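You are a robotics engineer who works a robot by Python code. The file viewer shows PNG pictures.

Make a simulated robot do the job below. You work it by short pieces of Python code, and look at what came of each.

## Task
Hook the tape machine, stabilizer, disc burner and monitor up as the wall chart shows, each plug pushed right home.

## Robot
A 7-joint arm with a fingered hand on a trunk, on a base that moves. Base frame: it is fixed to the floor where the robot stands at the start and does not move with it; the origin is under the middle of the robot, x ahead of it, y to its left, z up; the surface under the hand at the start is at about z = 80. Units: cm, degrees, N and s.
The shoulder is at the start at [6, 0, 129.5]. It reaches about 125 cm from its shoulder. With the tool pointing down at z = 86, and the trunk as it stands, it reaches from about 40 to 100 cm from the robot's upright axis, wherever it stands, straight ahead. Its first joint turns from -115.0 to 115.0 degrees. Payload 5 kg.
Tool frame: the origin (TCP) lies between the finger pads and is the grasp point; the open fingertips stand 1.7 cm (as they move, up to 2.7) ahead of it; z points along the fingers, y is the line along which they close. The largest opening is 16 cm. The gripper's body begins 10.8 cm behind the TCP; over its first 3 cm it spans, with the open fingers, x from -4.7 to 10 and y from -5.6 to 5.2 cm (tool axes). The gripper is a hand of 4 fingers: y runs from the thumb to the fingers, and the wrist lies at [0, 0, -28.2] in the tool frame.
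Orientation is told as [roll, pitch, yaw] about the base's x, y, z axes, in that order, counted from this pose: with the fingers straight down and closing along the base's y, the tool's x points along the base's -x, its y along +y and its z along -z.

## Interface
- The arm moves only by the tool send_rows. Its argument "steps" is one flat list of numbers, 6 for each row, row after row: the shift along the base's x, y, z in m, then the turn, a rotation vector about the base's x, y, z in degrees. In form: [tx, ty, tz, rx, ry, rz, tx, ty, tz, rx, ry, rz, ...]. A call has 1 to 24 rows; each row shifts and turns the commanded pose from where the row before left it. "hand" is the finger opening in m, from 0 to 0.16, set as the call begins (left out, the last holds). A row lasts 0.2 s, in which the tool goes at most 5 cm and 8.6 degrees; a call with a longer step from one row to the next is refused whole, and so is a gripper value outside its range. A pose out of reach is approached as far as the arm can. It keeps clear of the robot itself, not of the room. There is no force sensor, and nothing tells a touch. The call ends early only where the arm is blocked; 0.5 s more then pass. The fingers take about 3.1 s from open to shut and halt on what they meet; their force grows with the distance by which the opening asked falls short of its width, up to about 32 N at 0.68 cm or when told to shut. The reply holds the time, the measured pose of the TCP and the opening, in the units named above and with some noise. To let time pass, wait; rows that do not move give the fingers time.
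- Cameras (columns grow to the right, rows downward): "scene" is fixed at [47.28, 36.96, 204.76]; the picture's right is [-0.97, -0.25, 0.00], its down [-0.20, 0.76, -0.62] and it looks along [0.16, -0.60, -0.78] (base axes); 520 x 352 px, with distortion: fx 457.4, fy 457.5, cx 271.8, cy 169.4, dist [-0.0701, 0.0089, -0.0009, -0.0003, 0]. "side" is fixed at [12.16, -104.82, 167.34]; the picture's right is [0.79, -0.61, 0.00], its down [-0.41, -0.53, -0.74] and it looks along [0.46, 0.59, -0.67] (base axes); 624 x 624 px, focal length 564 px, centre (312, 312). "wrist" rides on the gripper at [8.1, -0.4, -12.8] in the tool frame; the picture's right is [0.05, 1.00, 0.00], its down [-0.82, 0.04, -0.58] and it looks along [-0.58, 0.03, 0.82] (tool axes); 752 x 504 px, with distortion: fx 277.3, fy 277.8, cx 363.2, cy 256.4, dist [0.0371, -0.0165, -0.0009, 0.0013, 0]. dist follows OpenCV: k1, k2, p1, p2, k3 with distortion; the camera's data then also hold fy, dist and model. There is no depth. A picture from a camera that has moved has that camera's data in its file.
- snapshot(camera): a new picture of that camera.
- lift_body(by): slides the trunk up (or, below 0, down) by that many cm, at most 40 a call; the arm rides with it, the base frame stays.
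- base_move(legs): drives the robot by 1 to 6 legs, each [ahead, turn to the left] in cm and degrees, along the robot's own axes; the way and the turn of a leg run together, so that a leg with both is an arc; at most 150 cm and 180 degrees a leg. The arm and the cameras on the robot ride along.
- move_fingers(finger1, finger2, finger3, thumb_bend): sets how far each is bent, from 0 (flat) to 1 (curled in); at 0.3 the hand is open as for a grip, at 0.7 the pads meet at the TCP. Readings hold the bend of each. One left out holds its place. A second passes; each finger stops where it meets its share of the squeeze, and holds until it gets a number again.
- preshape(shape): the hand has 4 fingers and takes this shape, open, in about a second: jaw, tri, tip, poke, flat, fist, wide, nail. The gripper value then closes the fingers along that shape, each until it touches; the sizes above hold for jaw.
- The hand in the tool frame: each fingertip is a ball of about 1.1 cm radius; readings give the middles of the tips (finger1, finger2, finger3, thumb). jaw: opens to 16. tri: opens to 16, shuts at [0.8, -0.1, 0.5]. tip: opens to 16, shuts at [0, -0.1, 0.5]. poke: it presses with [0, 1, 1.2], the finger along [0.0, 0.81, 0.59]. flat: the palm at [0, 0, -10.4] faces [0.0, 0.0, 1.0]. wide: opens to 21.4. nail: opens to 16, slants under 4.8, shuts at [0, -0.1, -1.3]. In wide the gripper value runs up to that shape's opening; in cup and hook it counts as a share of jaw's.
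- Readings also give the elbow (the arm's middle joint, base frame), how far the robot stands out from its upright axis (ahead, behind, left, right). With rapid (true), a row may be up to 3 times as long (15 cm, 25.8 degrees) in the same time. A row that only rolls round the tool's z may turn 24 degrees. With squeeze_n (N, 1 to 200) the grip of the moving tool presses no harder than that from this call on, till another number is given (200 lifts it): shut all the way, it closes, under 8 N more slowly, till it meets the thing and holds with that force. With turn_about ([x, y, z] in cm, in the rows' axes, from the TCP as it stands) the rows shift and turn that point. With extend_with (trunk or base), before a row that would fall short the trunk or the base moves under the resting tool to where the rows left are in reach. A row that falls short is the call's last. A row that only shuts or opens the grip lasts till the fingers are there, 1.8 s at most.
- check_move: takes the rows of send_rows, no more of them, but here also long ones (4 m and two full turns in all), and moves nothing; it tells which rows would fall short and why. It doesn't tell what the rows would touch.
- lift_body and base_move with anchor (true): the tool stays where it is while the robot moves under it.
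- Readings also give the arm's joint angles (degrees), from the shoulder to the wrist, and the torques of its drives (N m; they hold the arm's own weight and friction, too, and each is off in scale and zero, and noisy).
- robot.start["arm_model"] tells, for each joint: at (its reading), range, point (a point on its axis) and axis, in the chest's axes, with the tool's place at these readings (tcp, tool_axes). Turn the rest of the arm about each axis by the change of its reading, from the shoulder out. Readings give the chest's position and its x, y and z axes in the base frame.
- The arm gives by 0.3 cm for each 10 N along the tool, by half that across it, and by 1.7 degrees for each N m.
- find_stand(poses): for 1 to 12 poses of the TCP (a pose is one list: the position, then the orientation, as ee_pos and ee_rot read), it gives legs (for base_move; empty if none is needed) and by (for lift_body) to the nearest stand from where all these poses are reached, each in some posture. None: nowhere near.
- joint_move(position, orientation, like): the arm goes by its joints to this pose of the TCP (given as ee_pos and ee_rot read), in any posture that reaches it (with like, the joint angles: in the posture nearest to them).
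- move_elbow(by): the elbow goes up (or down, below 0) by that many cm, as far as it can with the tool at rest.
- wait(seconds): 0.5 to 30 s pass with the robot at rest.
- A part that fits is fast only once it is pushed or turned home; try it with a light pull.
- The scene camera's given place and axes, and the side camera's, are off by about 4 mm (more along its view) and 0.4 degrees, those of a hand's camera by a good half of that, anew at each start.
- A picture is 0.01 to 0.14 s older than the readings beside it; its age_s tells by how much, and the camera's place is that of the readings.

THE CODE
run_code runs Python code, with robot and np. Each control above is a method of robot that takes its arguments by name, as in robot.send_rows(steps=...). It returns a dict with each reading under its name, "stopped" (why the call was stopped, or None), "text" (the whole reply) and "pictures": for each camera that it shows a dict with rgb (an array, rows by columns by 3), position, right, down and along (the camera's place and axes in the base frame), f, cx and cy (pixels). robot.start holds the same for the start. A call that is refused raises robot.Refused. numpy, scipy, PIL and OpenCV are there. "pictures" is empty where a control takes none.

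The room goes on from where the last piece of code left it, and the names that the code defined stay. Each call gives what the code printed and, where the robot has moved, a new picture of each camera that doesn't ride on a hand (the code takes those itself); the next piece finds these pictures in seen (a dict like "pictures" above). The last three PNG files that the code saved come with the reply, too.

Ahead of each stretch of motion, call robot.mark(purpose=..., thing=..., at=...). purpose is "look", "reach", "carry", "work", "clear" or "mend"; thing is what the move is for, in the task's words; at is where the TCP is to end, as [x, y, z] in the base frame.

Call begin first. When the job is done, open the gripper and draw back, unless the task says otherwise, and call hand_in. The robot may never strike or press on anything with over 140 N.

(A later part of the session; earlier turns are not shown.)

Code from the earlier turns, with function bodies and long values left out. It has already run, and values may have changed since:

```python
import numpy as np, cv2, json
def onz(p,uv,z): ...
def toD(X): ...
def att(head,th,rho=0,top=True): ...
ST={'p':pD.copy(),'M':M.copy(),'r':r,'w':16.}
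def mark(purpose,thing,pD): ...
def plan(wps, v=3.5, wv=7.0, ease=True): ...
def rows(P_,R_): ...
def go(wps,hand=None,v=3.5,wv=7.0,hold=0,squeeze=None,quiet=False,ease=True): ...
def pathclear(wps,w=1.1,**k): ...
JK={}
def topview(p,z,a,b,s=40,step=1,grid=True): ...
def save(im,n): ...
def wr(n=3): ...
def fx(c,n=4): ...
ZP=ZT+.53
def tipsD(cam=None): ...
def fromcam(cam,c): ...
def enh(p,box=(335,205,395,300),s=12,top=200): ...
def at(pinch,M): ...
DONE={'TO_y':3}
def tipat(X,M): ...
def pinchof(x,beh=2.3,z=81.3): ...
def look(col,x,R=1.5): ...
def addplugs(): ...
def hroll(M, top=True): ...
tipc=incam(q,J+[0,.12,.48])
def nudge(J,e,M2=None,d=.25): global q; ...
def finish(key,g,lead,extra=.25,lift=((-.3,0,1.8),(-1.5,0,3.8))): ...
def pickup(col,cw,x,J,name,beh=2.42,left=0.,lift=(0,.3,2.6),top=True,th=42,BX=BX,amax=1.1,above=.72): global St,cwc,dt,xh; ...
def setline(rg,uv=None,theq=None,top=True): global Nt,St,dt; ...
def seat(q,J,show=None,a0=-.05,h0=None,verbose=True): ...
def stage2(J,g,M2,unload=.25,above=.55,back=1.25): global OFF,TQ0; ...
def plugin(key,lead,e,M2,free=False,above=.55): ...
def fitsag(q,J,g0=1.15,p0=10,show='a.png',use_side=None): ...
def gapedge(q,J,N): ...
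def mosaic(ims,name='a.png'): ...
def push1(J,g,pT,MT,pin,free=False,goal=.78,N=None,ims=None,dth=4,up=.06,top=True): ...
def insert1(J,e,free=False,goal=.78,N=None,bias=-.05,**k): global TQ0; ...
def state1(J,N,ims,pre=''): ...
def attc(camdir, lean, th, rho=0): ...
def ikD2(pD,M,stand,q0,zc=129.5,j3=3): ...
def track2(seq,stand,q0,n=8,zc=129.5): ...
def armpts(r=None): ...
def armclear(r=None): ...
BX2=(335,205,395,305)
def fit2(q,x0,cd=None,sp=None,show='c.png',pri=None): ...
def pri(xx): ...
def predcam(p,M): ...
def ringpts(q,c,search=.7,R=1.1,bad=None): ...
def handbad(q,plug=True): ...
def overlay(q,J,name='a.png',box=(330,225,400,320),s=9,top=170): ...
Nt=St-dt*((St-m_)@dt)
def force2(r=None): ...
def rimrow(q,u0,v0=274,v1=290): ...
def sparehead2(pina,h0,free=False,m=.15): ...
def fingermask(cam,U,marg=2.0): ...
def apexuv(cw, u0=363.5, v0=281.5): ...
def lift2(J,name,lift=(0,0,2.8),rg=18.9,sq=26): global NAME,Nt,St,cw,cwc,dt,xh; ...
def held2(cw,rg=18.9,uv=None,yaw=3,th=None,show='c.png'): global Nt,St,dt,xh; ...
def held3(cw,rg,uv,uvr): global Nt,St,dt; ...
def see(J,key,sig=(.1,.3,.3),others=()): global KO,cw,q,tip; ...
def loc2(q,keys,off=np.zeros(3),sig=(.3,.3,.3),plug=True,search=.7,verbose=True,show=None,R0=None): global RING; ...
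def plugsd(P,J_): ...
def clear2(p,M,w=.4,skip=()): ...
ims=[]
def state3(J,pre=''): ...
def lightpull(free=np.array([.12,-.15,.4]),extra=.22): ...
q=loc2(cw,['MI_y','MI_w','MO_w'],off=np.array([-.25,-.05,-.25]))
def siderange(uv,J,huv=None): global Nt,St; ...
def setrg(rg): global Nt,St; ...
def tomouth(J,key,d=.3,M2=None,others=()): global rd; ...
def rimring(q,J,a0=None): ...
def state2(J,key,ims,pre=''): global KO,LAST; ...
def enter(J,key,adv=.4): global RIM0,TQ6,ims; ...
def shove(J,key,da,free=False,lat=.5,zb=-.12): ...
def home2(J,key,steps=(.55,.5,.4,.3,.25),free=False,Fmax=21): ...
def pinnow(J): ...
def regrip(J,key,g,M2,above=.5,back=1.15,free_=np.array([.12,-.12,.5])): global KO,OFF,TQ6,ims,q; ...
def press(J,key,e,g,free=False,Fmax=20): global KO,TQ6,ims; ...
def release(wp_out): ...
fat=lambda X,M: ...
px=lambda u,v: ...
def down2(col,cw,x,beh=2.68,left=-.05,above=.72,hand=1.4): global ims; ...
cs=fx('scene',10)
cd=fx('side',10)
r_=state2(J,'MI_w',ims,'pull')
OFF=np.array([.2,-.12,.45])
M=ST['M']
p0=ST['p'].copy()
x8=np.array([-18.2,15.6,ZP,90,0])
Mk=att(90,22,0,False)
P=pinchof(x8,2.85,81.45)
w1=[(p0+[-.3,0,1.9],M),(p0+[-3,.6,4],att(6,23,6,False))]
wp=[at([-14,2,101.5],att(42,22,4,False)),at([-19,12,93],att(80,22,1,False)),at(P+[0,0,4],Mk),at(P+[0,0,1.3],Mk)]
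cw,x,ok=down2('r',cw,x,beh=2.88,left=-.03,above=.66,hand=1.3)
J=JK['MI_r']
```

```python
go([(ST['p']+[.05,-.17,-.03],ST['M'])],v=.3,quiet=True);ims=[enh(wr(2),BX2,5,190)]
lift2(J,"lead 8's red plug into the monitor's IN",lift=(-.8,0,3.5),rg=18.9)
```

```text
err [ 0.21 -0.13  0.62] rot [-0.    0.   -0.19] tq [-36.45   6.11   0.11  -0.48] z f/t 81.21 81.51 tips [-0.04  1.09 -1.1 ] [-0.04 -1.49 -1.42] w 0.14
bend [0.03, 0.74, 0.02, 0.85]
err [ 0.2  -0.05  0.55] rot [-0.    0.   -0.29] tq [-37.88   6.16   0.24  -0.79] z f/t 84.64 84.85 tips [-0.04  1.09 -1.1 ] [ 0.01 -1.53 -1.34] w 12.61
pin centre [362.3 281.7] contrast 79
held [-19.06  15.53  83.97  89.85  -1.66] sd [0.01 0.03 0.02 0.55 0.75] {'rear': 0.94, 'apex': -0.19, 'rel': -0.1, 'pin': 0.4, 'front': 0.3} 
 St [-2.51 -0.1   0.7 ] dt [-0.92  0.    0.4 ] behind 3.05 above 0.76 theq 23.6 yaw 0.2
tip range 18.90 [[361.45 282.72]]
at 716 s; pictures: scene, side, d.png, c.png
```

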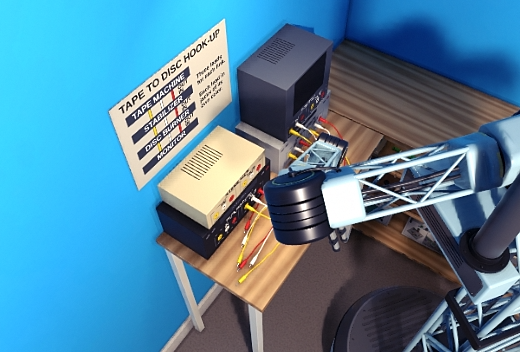

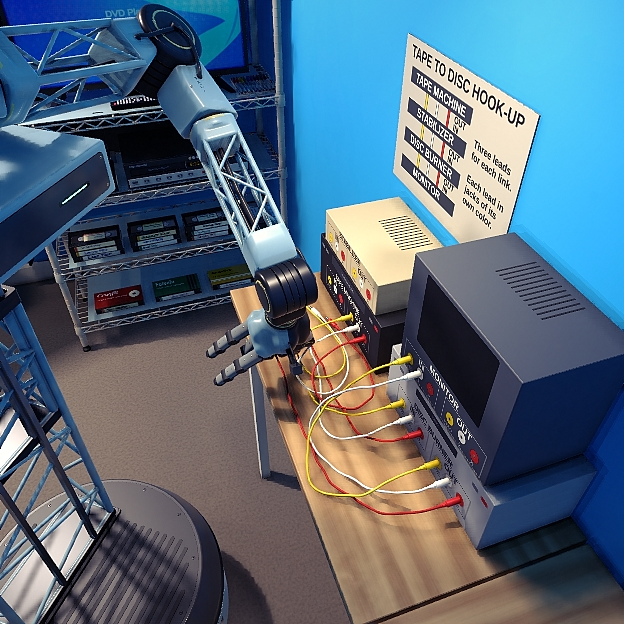

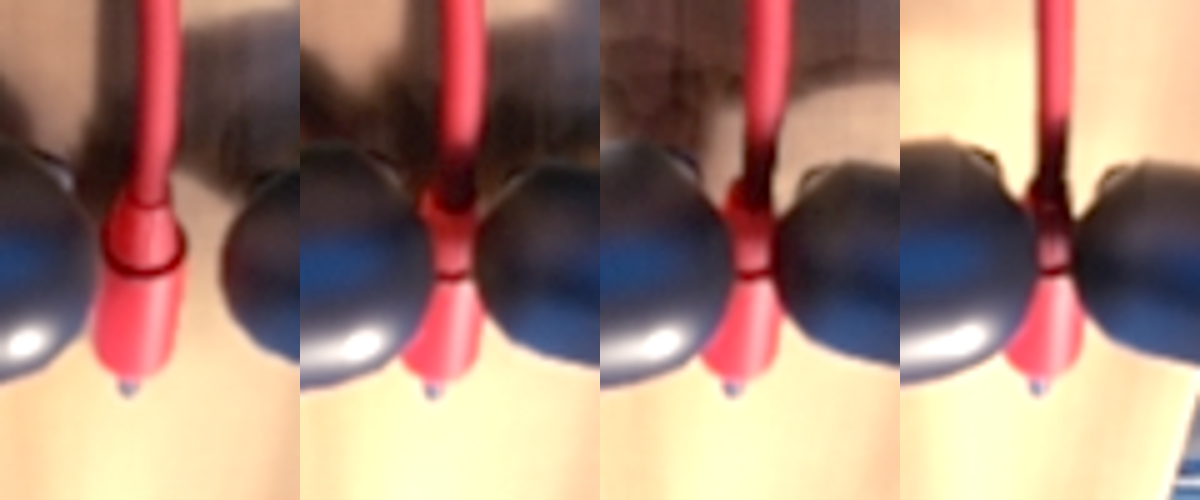

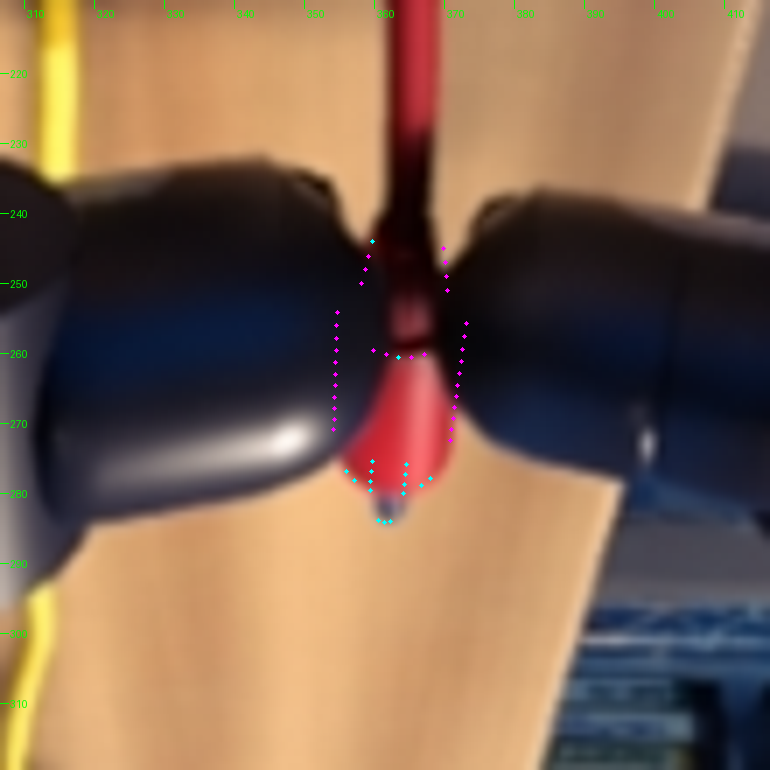

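```python
held3(cw,18.95,(362.1,281.7),(364.6,240.0))
OFF=np.array([-.25,-.25,.35]);Mi=att(2,22,6,False)
for h in (0,2,3.5): M_=att(h,22,6,False);print(h,clear2(tipat(J+[1.45,0,0],M_)[0]+OFF,M_,.4))
wp=[at([-21.5,9,93],att(68,22,2,False)),at([-19,-3,100.5],att(36,22,4,False)),at([-12.5,-13,100.3],att(9,22,6,False)),tipat(J+[-3.2,0,.25],Mi)]
print(pathclear([(p+OFF,M) for p,M in wp],w=.35))
go(wp,v=3,wv=6);armclear()
KO=np.array([-.45,-.1,-.12]);see(J,'MI_r',sig=(.3,.3,.3),others=('MO_w','MO_r','MO_y'));save(enh(q,(100,130,700,420),2,190),'c.png')
```

```text
tip range 18.95 [[362.03 282.83]]
behind 3.06 above 0.97 side 0.10 theq 21.2 yaw 0.9
0 [('f3/mon', -0.34), ('f2/MI_w', 0.51), ('thumb/mon', 1.9), ('f2/mon', 1.91)]
2 [('f3/mon', 0.03), ('f2/MI_w', 0.58), ('thumb/mon', 1.84), ('lug/mon', 1.85)]
3.5 [('f3/mon', 0.31), ('f2/MI_w', 0.64), ('lug/mon', 1.79), ('thumb/mon', 1.8)]
(16, [('f2/MI_w', 3.7), ('thumb/table', 4.3), ('f2/table', 4.3), ('f3/mon', 4.4), ('f3/MI_y', 4.8), ('f2/MI_y', 5.0)])
t 719.9 tcp [ -7.2  -15.36  96.83] err [ 0.1  -0.12  0.47] rot err [ 0.22  0.17 -0.39] w 12.66 stop None
  q [-61.0, 79.7, -55.2, 119.9, -58.3, -66.0, -18.5] tq [0.32, -40.47, -13.78, 1.37, 0.85, -0.51, -0.02] 
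  tips [[2.96, 12.37, -1.47], [-0.04, 1.09, -1.1], [-3.03, 12.4, -1.61], [0.01, -1.53, -1.34]] bend [0.03, 0.74, 0.02, 0.85]
elbow [-17.55  19.13 149.79] wrist [-17.61 -18.49 122.85] j6 pt [-17.66 -18.4  122.79] j5 pt [-14.72   7.05 140.83] {'mon': 9.2, 'stab': 26.6, 'wall': 32.7}
rings [('MI_r', 65, 1.054, 94), ('MO_r', 26, 0.988, 45)] off [-0.26 -0.04 -0.19] rms 0.54
to hole [ 2.97 -0.02 -0.25]
side px per cm z [ 0.86 -4.04]
at 720 s; pictures: scene, side, a.png, b.png, c.png
```

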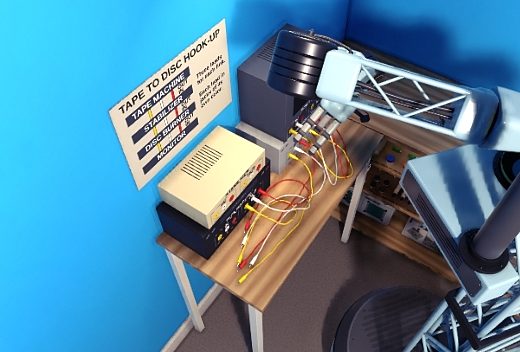

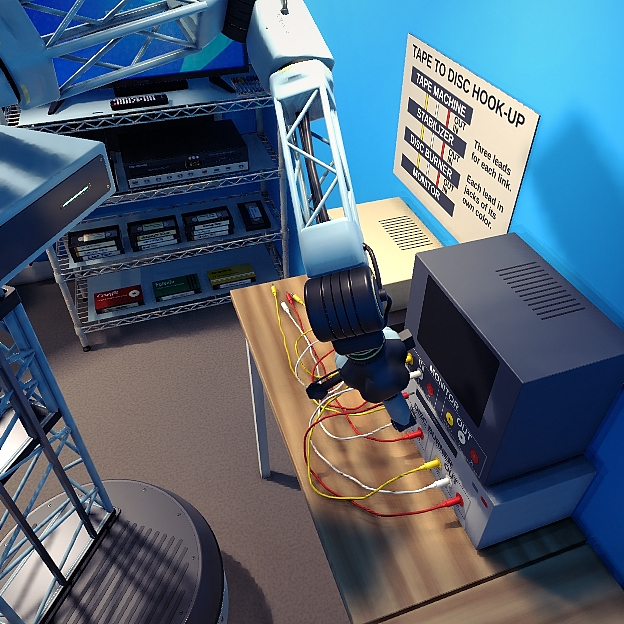

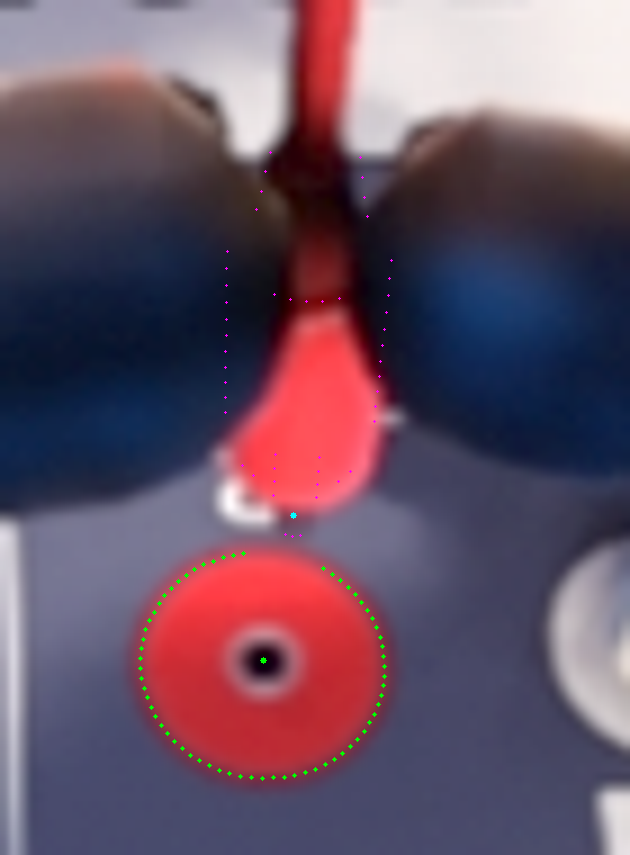

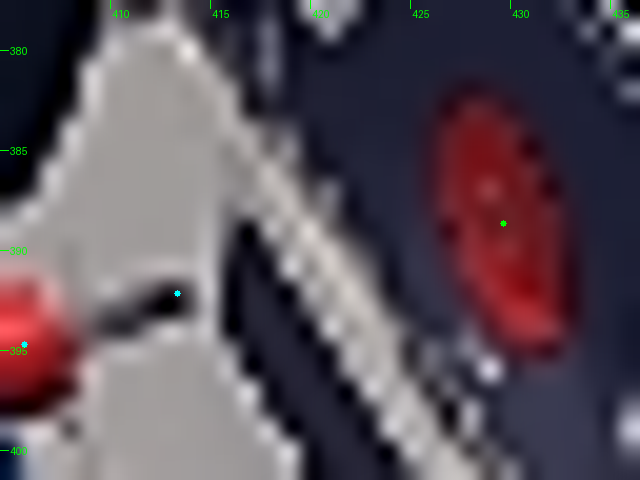

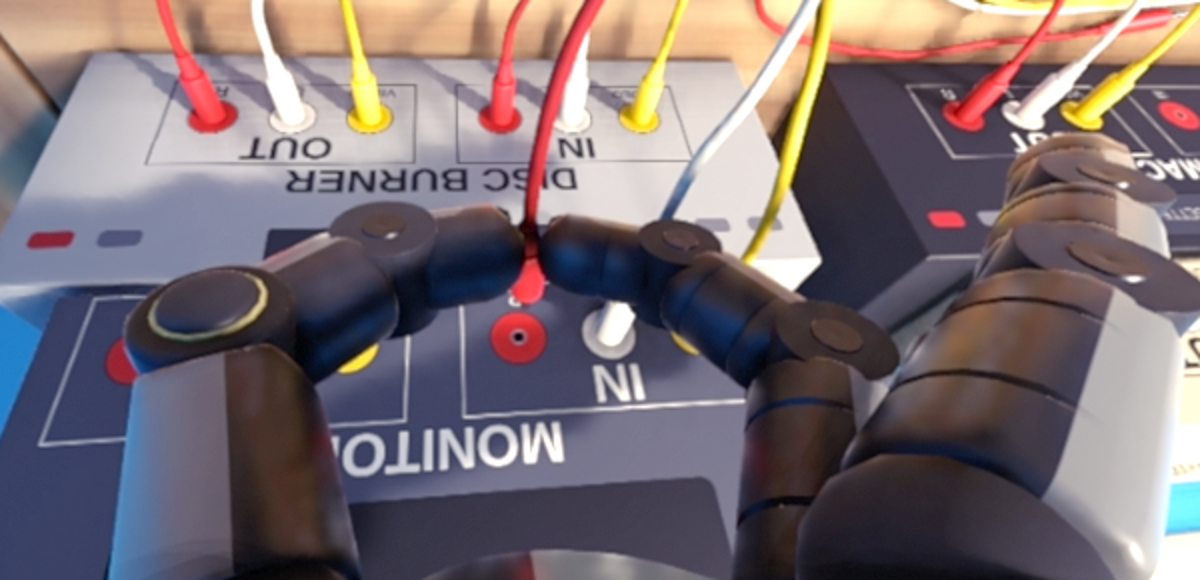

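```python
q=loc2(cw,['MI_r','MI_w'],off=np.array([-.45,-.05,-.12]),sig=(.08,.3,.3));KO=q['off'].copy()
rg=siderange((414.1,392.3),J)-.12;held3(cw,rg,(362.1,281.7),(364.6,240.0));print(J-fromcam(q,tipc))
M2=att(2,21.5,6,False);tomouth(J,'MI_r',M2=M2,d=.35)
```

```text
rings [('MI_r', 65, 1.079, 94), ('MI_w', 18, 0.774, 152)] off [-0.39 -0.05 -0.  ] rms 3.20
range 19.26 miss 0.64 px
tip range 19.14 [[362.03 282.83]]
behind 3.22 above 1.09 side 0.11 theq 20.8 yaw 0.9
[ 2.94 -0.03 -0.35]
rings [('MI_r', 39, 1.076, 66)] off [-0.4  -0.11 -0.11] rms 0.13
to hole [ 0.34  0.04 -0.15]
side px per cm z [ 0.86 -4.04]
at 722 s; pictures: scene, side, a.png, b.png
```

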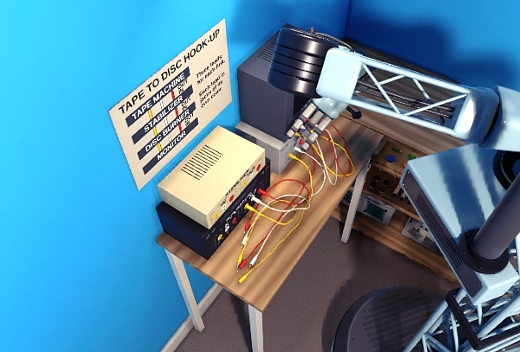

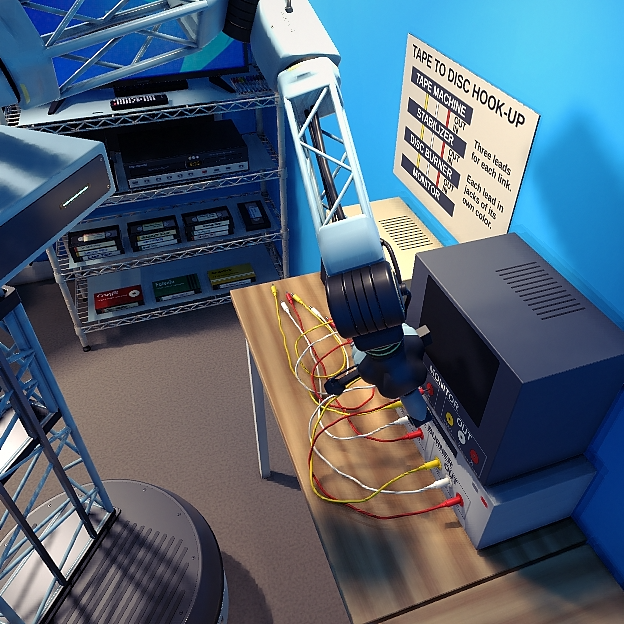

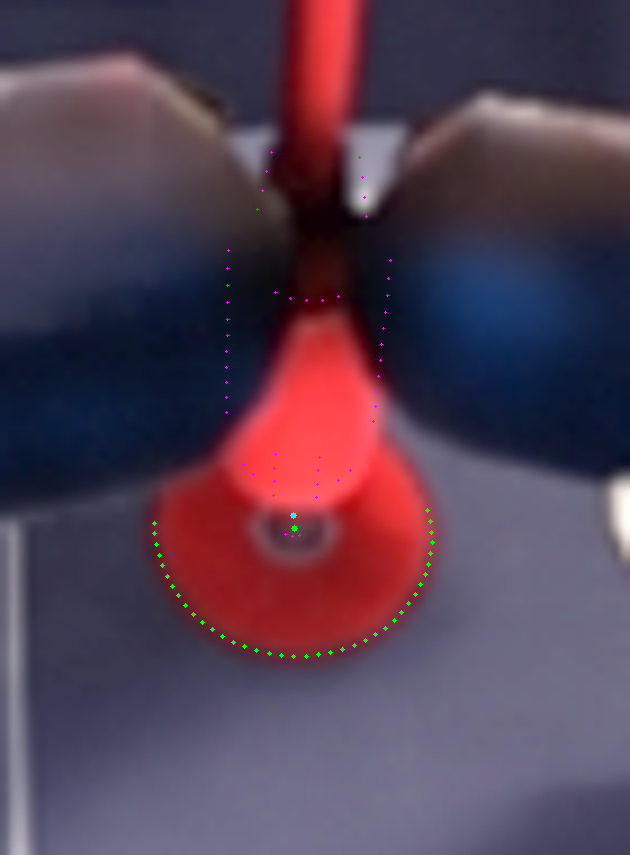

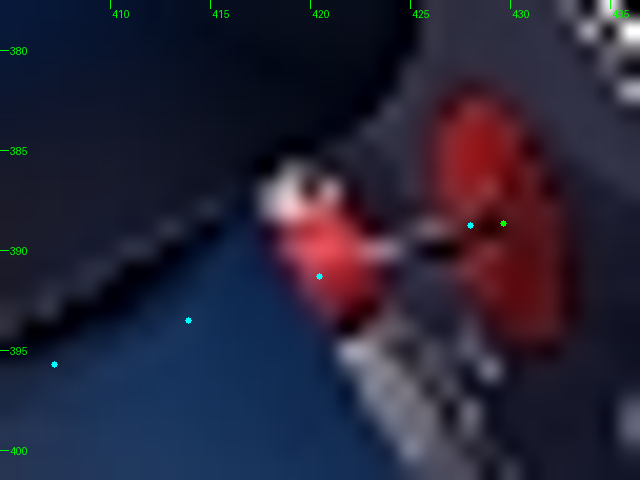

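```python
def shove(J,key,da,free=False,lat=.5,zb=-.08,hmin=-90):
    q,pT,MT,pin,F,g,gk,slip=LAST;h0,th,ro=hroll(ST['M'],False)
    n=pT+MT@Nt-J;c=np.array([da,np.clip(-n[1]*lat,-.25,.25),np.clip((zb-n[2])*lat,-.1,.08)])
    h=max(h0,min(hmin,h0+1.5)) if free else max(h0,sparehead2(pin[0]+min(da,max(gk,0)+.1),-90)+1.2);M=att(h,th,ro,False)
    go([(ST['p']+ST['M']@Nt+c-M@Nt,M)],v=.2,wv=1.5,quiet=True);r=state2(J,key,ims,'push %.2f h%.1f'%(da,h));mosaic(ims);return r
def home2(J,key,steps=(.5,.55,.45,.25,.2),free=False,Fmax=22,hmin=-90):
    for da in steps:
        q,pT,MT,pin,F,g,gk,slip=shove(J,key,da,free,hmin=hmin)
        if F[0]>Fmax or slip>2.2: break
    return F[0]>Fmax and slip<=2.2 and g<.15
r_=enter(J,'MI_r',adv=.45)
if r_[5]<1.15 and r_[7]<2.2: ok=home2(J,'MI_r',free=True,hmin=3);print(ok);armclear()
```

```text
e [ 0.5   0.05 -0.14] rim 281.132382166128
in F [ 5.4 -1.1 -0.5] t7 -0.05 pinch [-4.09 -0.45  0.96] nail [-0.23 -0.12] sep 2.62 slip 0.3px gap vis 0.70 kin 0.86 (51 17) [33]
push 0.50 h3.0 F [8.1 0.2 1.1] t7 -0.10 pinch [-3.67 -0.38  0.97] nail [-0.16 -0.1 ] sep 2.62 slip 1.1px gap vis 0.44 kin 0.45 (55 16) [29]
push 0.55 h3.0 F [9.7 1.4 1.8] t7 -0.08 pinch [-3.36 -0.31  1.1 ] nail [-0.09  0.02] sep 2.62 slip 2.3px gap vis -0.08 kin 0.14 (53 14) [16]
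False
elbow [-17.57  18.96 149.89] wrist [-13.06 -18.57 122.89] j6 pt [-13.01 -18.44 122.86] j5 pt [-13.1    7.03 141.09] {'mon': 4.6, 'stab': 24.8, 'wall': 30.0}
at 725 s; pictures: scene, side, a.png
```

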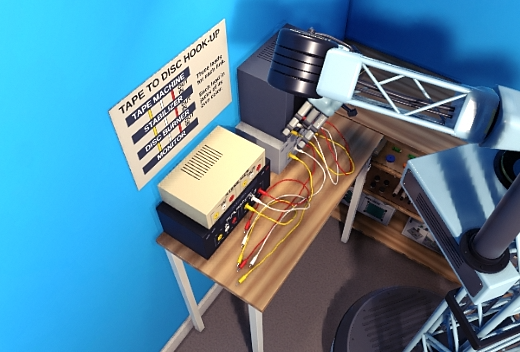

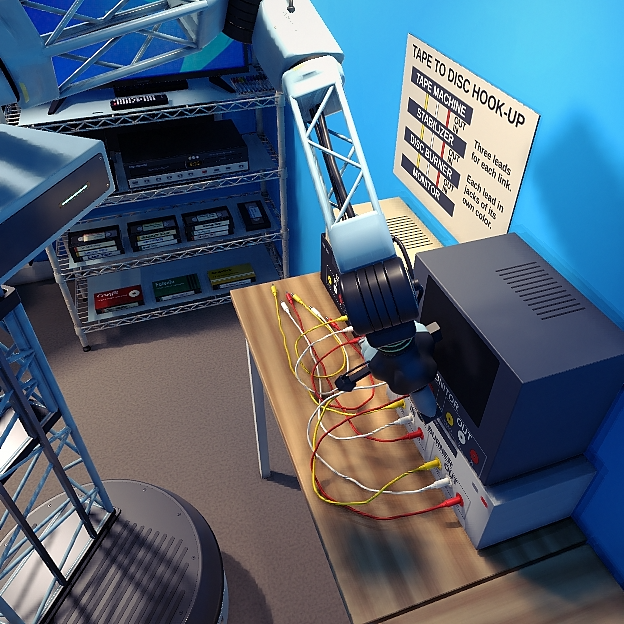

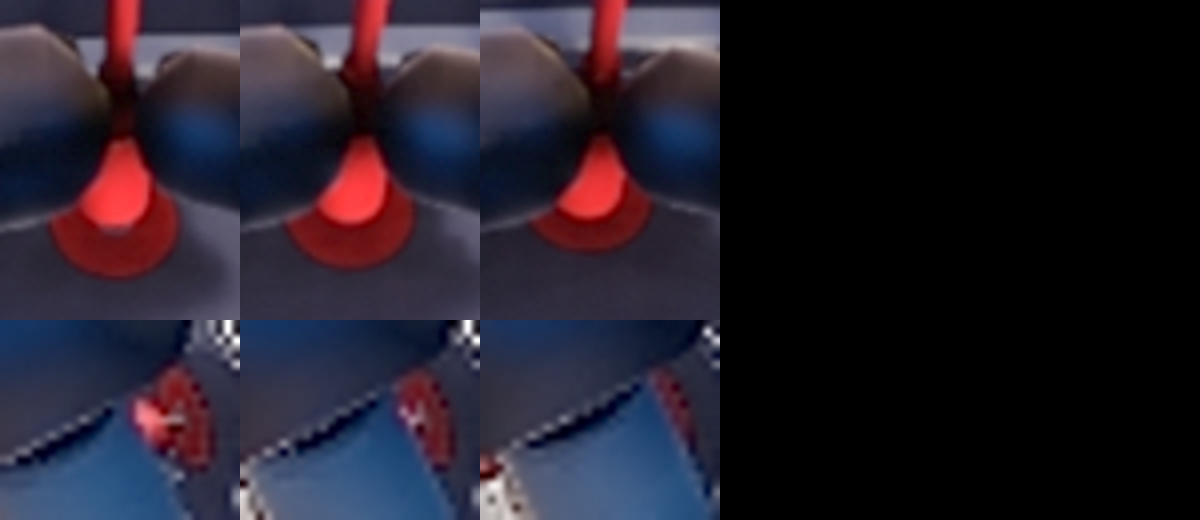

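```python
r_=shove(J,'MI_r',.35,True,hmin=4)
if r_[7]<3.2 and r_[4][0]<19: r_=shove(J,'MI_r',.22,True,hmin=4)
```

```text
push 0.35 h4.0 F [15.8  2.5  0.4] t7 -0.14 pinch [-3.27 -0.39  1.07] nail [-0.17  0.  ] sep 2.62 slip 2.2px gap vis -0.26 kin 0.06 (53 13) []
push 0.22 h4.0 F [21.6  2.5 -0.2] t7 -0.25 pinch [-3.15 -0.18  1.03] nail [ 0.04 -0.05] sep 2.62 slip 2.5px gap vis -0.23 kin -0.06 (41 13) []
at 727 s; pictures: scene, side, a.png
```

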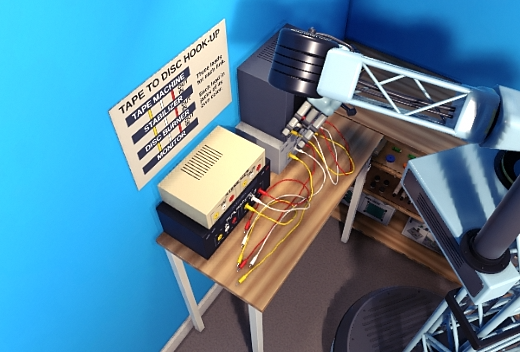

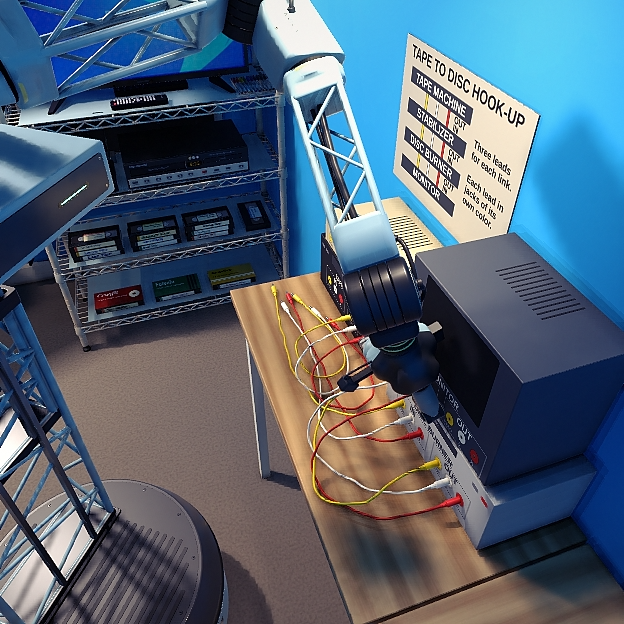

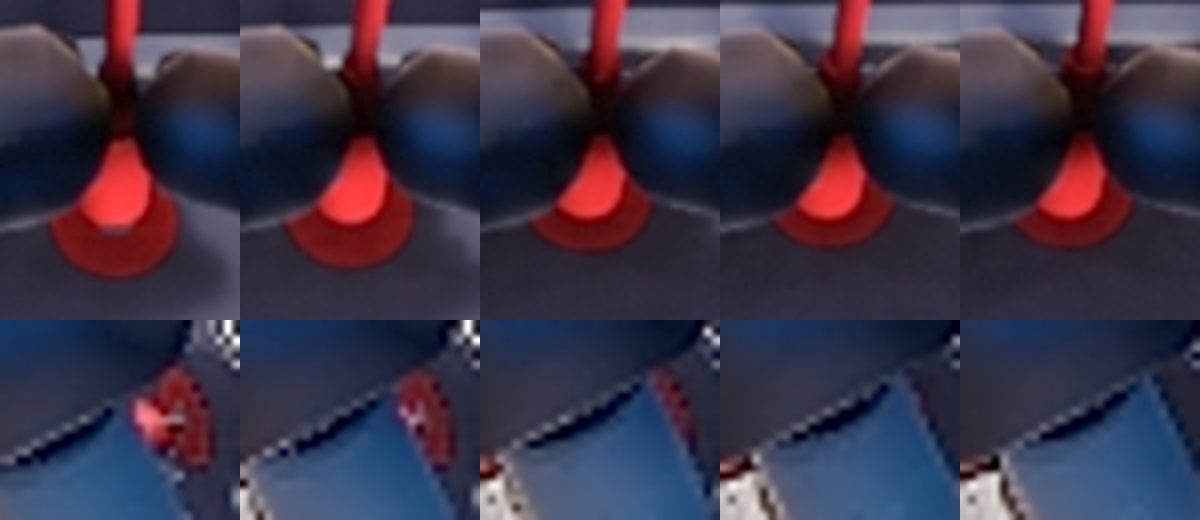

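```python
lightpull(np.array([.15,-.12,.45]),.3);r_=state2(J,'MI_r',ims,'pull');mosaic(ims[-3:])
cs=fx('scene',12);cd=fx('side',12)
save(np.vstack([topview(c_,ZP,(-24,1),(-14,43),s=22,step=2) for c_ in (cs,cd)]),'b.png')
```

```text
pull F [-11.4   3.7  -0.2] t7 -0.14 pinch [-3.1  -0.27  0.94] nail [-0.08 -0.06] sep 2.65 slip 2.5px gap vis -0.16 kin -0.11 (55 13) [14]
at 728 s; pictures: scene, side, a.png, b.png
```

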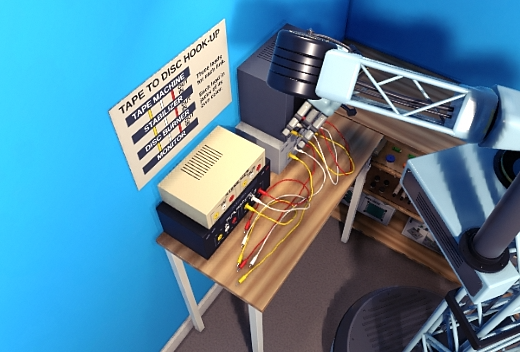

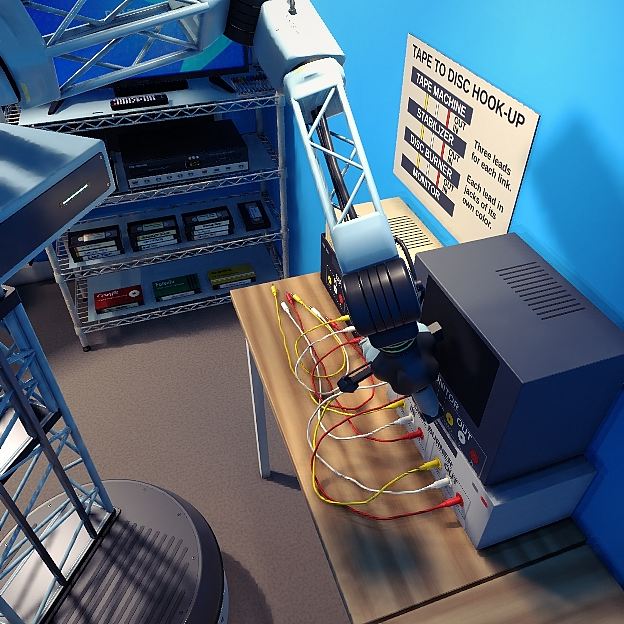

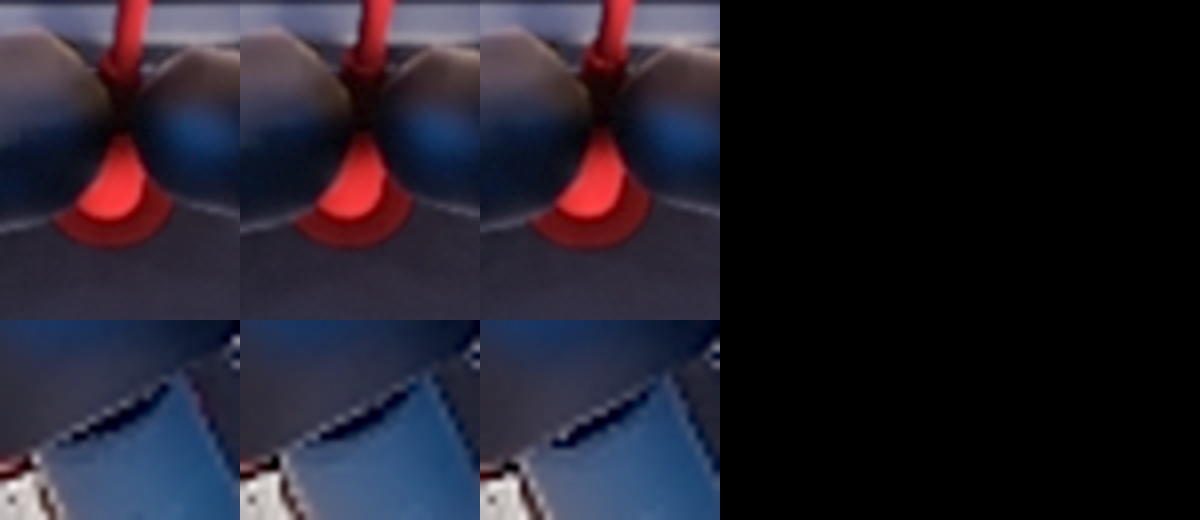

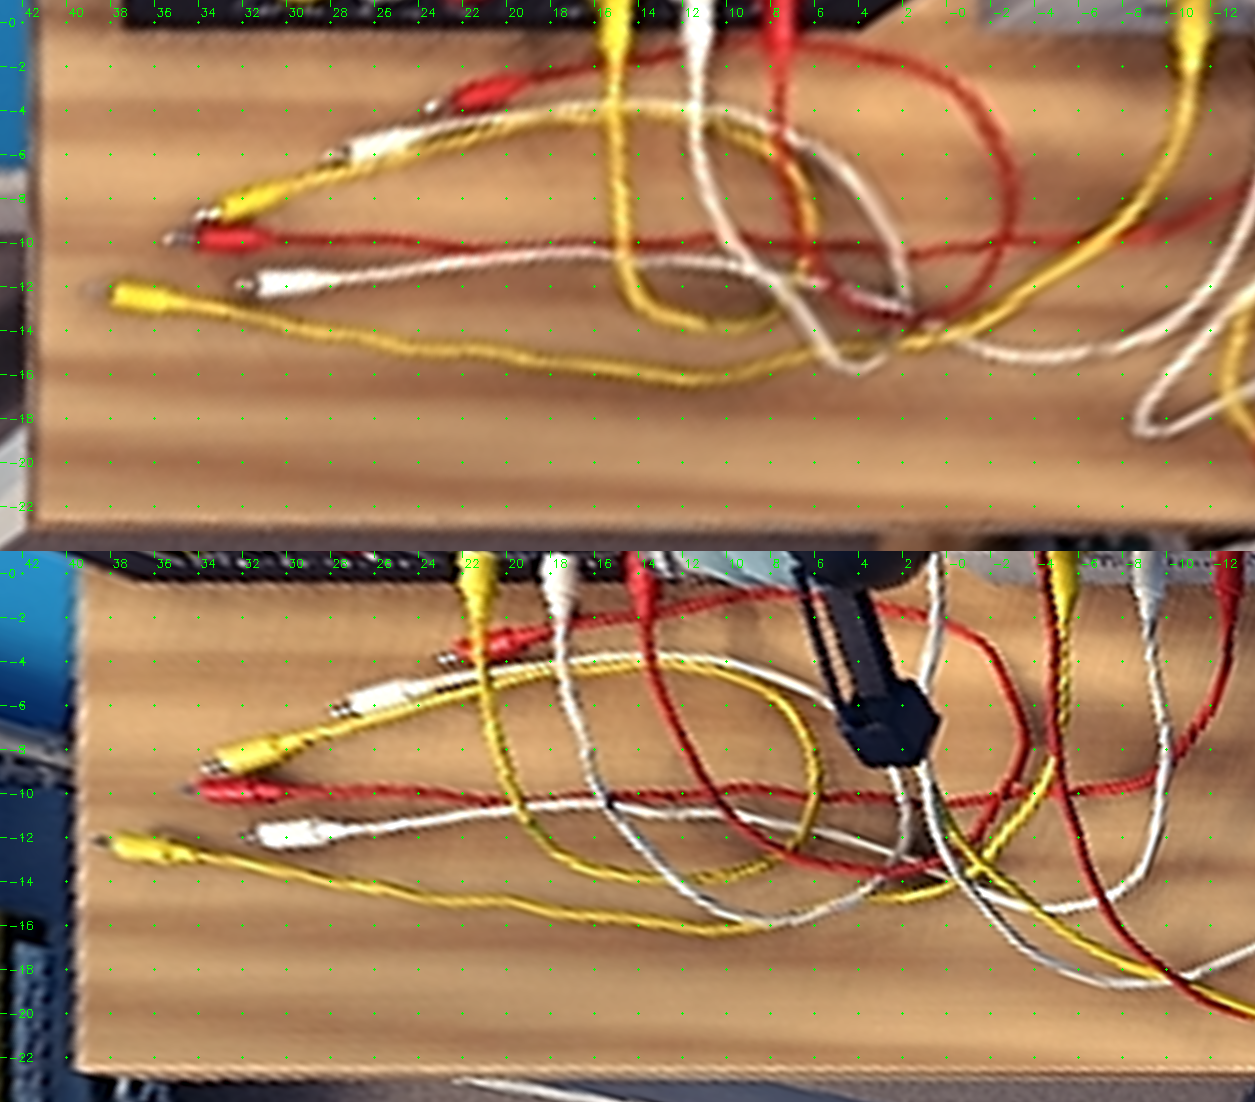

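```python
go([(ST['p']+[.55,0,0],ST['M'])],v=.25,quiet=True);r_=state2(J,'MI_r',ims,'ease');mosaic(ims[-4:])
for i in range(3): print(np.round(rimring(loc2(wr(6),['MI_r'],off=KO,sig=(.01,.15,.15),verbose=False,search=.3),J),2))
```

```text
ease F [ 6.1  2.2 -2.1] t7 -0.07 pinch [-3.2  -0.25  0.97] nail [-0.05 -0.03] sep 2.65 slip 2.3px gap vis -0.10 kin -0.00 (51 14) []
[278.93 286.73  50.41  14.07]
[278.93 286.73  49.59  14.25]
[278.83 286.73  47.87  13.89]
at 729 s; pictures: scene, side, a.png
```

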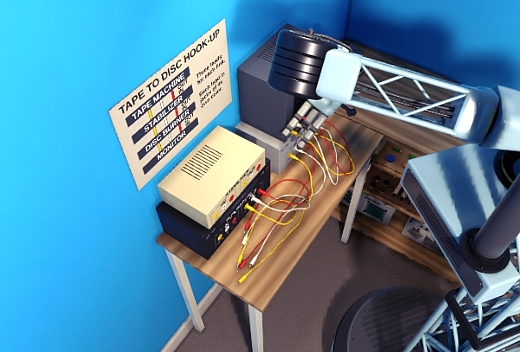

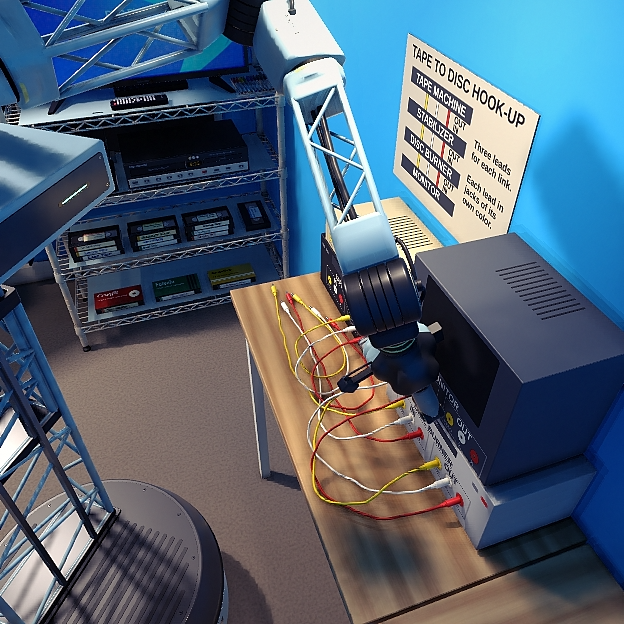

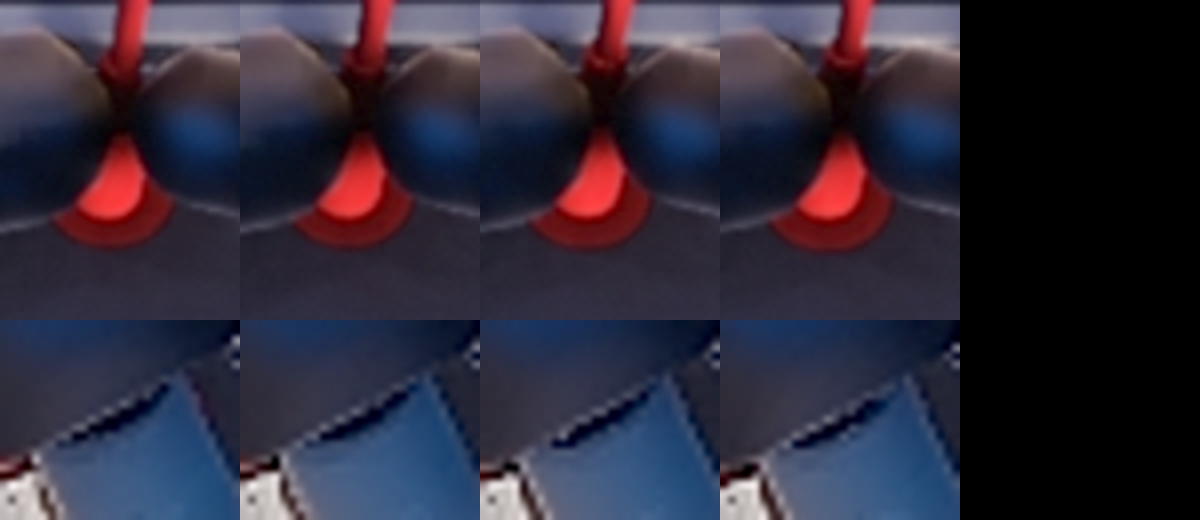

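```python
go([(ST['p']+[.55,0,0],ST['M'])],v=.25,quiet=True);r_=state2(J,'MI_r',ims,'press')
go([(ST['p']+[-.7,-.1,0],ST['M'])],v=.3,quiet=True);r_=state2(J,'MI_r',ims,'ease');mosaic(ims[-4:])
```

```text
press F [19.4  0.4  0.9] t7 -0.13 pinch [-3.11 -0.32  0.93] nail [-0.12 -0.07] sep 2.65 slip 2.3px gap vis -0.10 kin -0.09 (53 14) [16]
ease F [0.9 0.8 0. ] t7 -0.09 pinch [-3.08 -0.32  1.07] nail [-0.12  0.08] sep 2.65 slip 2.5px gap vis -0.18 kin -0.13 (54 13) []
at 732 s; pictures: scene, side, a.png
```

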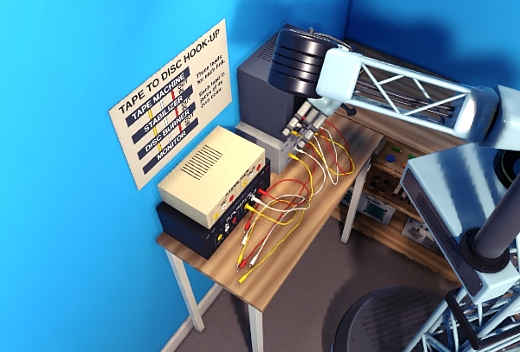

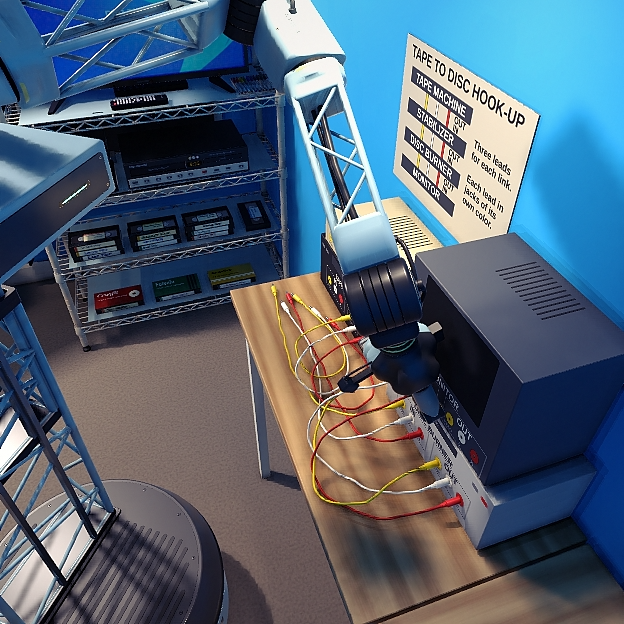

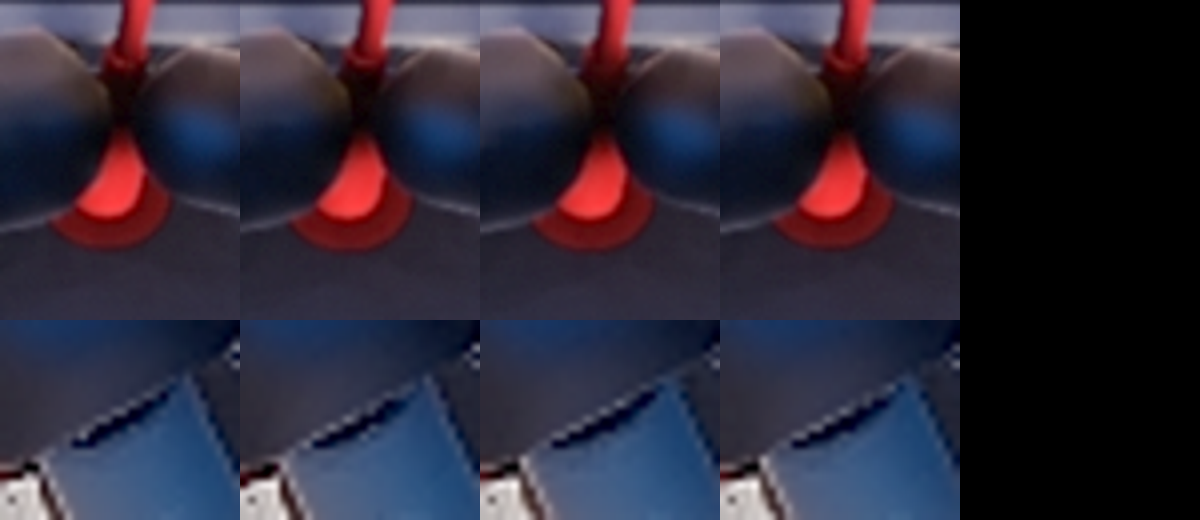

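```python
DONE['MI_r']=8;addplugs()
print('shelf foot',toD(onz(cd,(87,347),0)),toD(onz(cd,(281,272),30)))
OFF=np.array([.2,-.12,.45]);M=ST['M'];p0=ST['p'].copy()
x6=np.array([-12.4,37.75,ZP,85,0]);Mk=att(88,22,2,False);P=pinchof(x6,.8,81.45)
w1=[(p0+[-.3,0,1.9],M),(p0+[-3,.6,4],att(8,23,6,False))]
wp=[at([-13,3,102],att(36,22,4,False)),at([-15,26,95],att(74,22,2,False)),at(P+[0,-.5,4.2],Mk),at(P+[0,0,1.4],Mk)]
print(pathclear([(p+OFF+[-.4,0,-.15],M_) for p,M_ in w1+wp],w=1.5))
P_,R_=plan(w1+wp,4,7);rs=rows(P_,R_);print(len(rs))
print(robot.check_move(steps=[float(v) for r_ in rs[:24] for v in r_])['text'])
```

```text
shelf foot [-72.35 120.66   0.  ] [  8.44 105.5   30.  ]
(21, [('f3/mon', 0.6), ('thumb/MI_r', 0.8), ('f2/MI_r', 1.0), ('thumb/table', 1.2), ('f2/MI_w', 1.3), ('f2/table', 1.3)])
19
every row is in reach
fingertips at the last pose, as now bent (base frame): [[56.9, -13.8, 82.3], [68.5, -15.1, 82.7], [58.9, -8.7, 84.8], [70.9, -16.2, 82.8]]
at 732 s; pictures: scene, side
```

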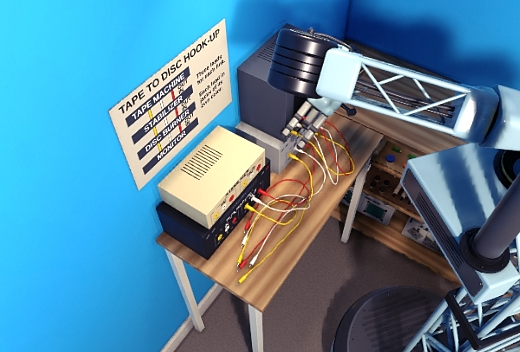

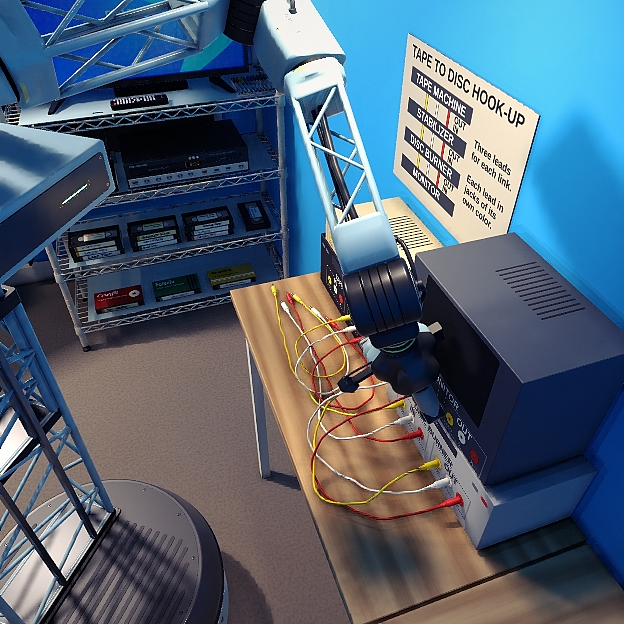

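```python
release(w1)
mark('reach',"lead 6's yellow plug",at(P,Mk)[0]);go(wp,v=4,wv=7,hand=1.3);armclear()
cw,x=look('y',x6);save(enh(cw,(230,90,460,290),4,200),'b.png');print(tipsD(cw))
```

```text
t 738.2 tcp [-12.97  37.58  81.77] err [-0.11  0.03  0.52] rot err [ 0.12  0.13 -0.43] w 1.32 stop None
  q [-97.9, 87.4, -41.3, 101.3, -63.8, -59.7, -52.6] tq [-0.53, -44.78, -10.93, 0.91, 0.61, -0.67, -0.07] 
  tips [[2.94, 12.28, -1.3], [0.04, 1.67, -1.18], [-2.95, 12.19, -1.22], [-0.04, -1.85, -1.4]] bend [0.02, 0.72, 0.03, 0.58]
elbow [-37.01  44.83 142.66] wrist [-12.45  26.93 107.88] j6 pt [-12.34  26.8  107.89] j5 pt [-27.3   41.41 131.23] {'mon': 27.5, 'stab': 6.6, 'wall': 31.3}
plug y [-12.34  38.13  80.61  81.92   0.  ] score 0.57 {'body': 0.16, 'rear': 0.21, 'rel': 0.37, 'pin': -0.25, 'front': 0.25}
rel (behind,left,above) [1.08 0.36 2.45]
[[-25.35  34.91  82.45]
 [-14.6   37.19  83.02]
 [-24.94  40.38  84.6 ]
 [-11.08  37.03  83.11]]
at 738 s; pictures: scene, side, c.png, b.png
```

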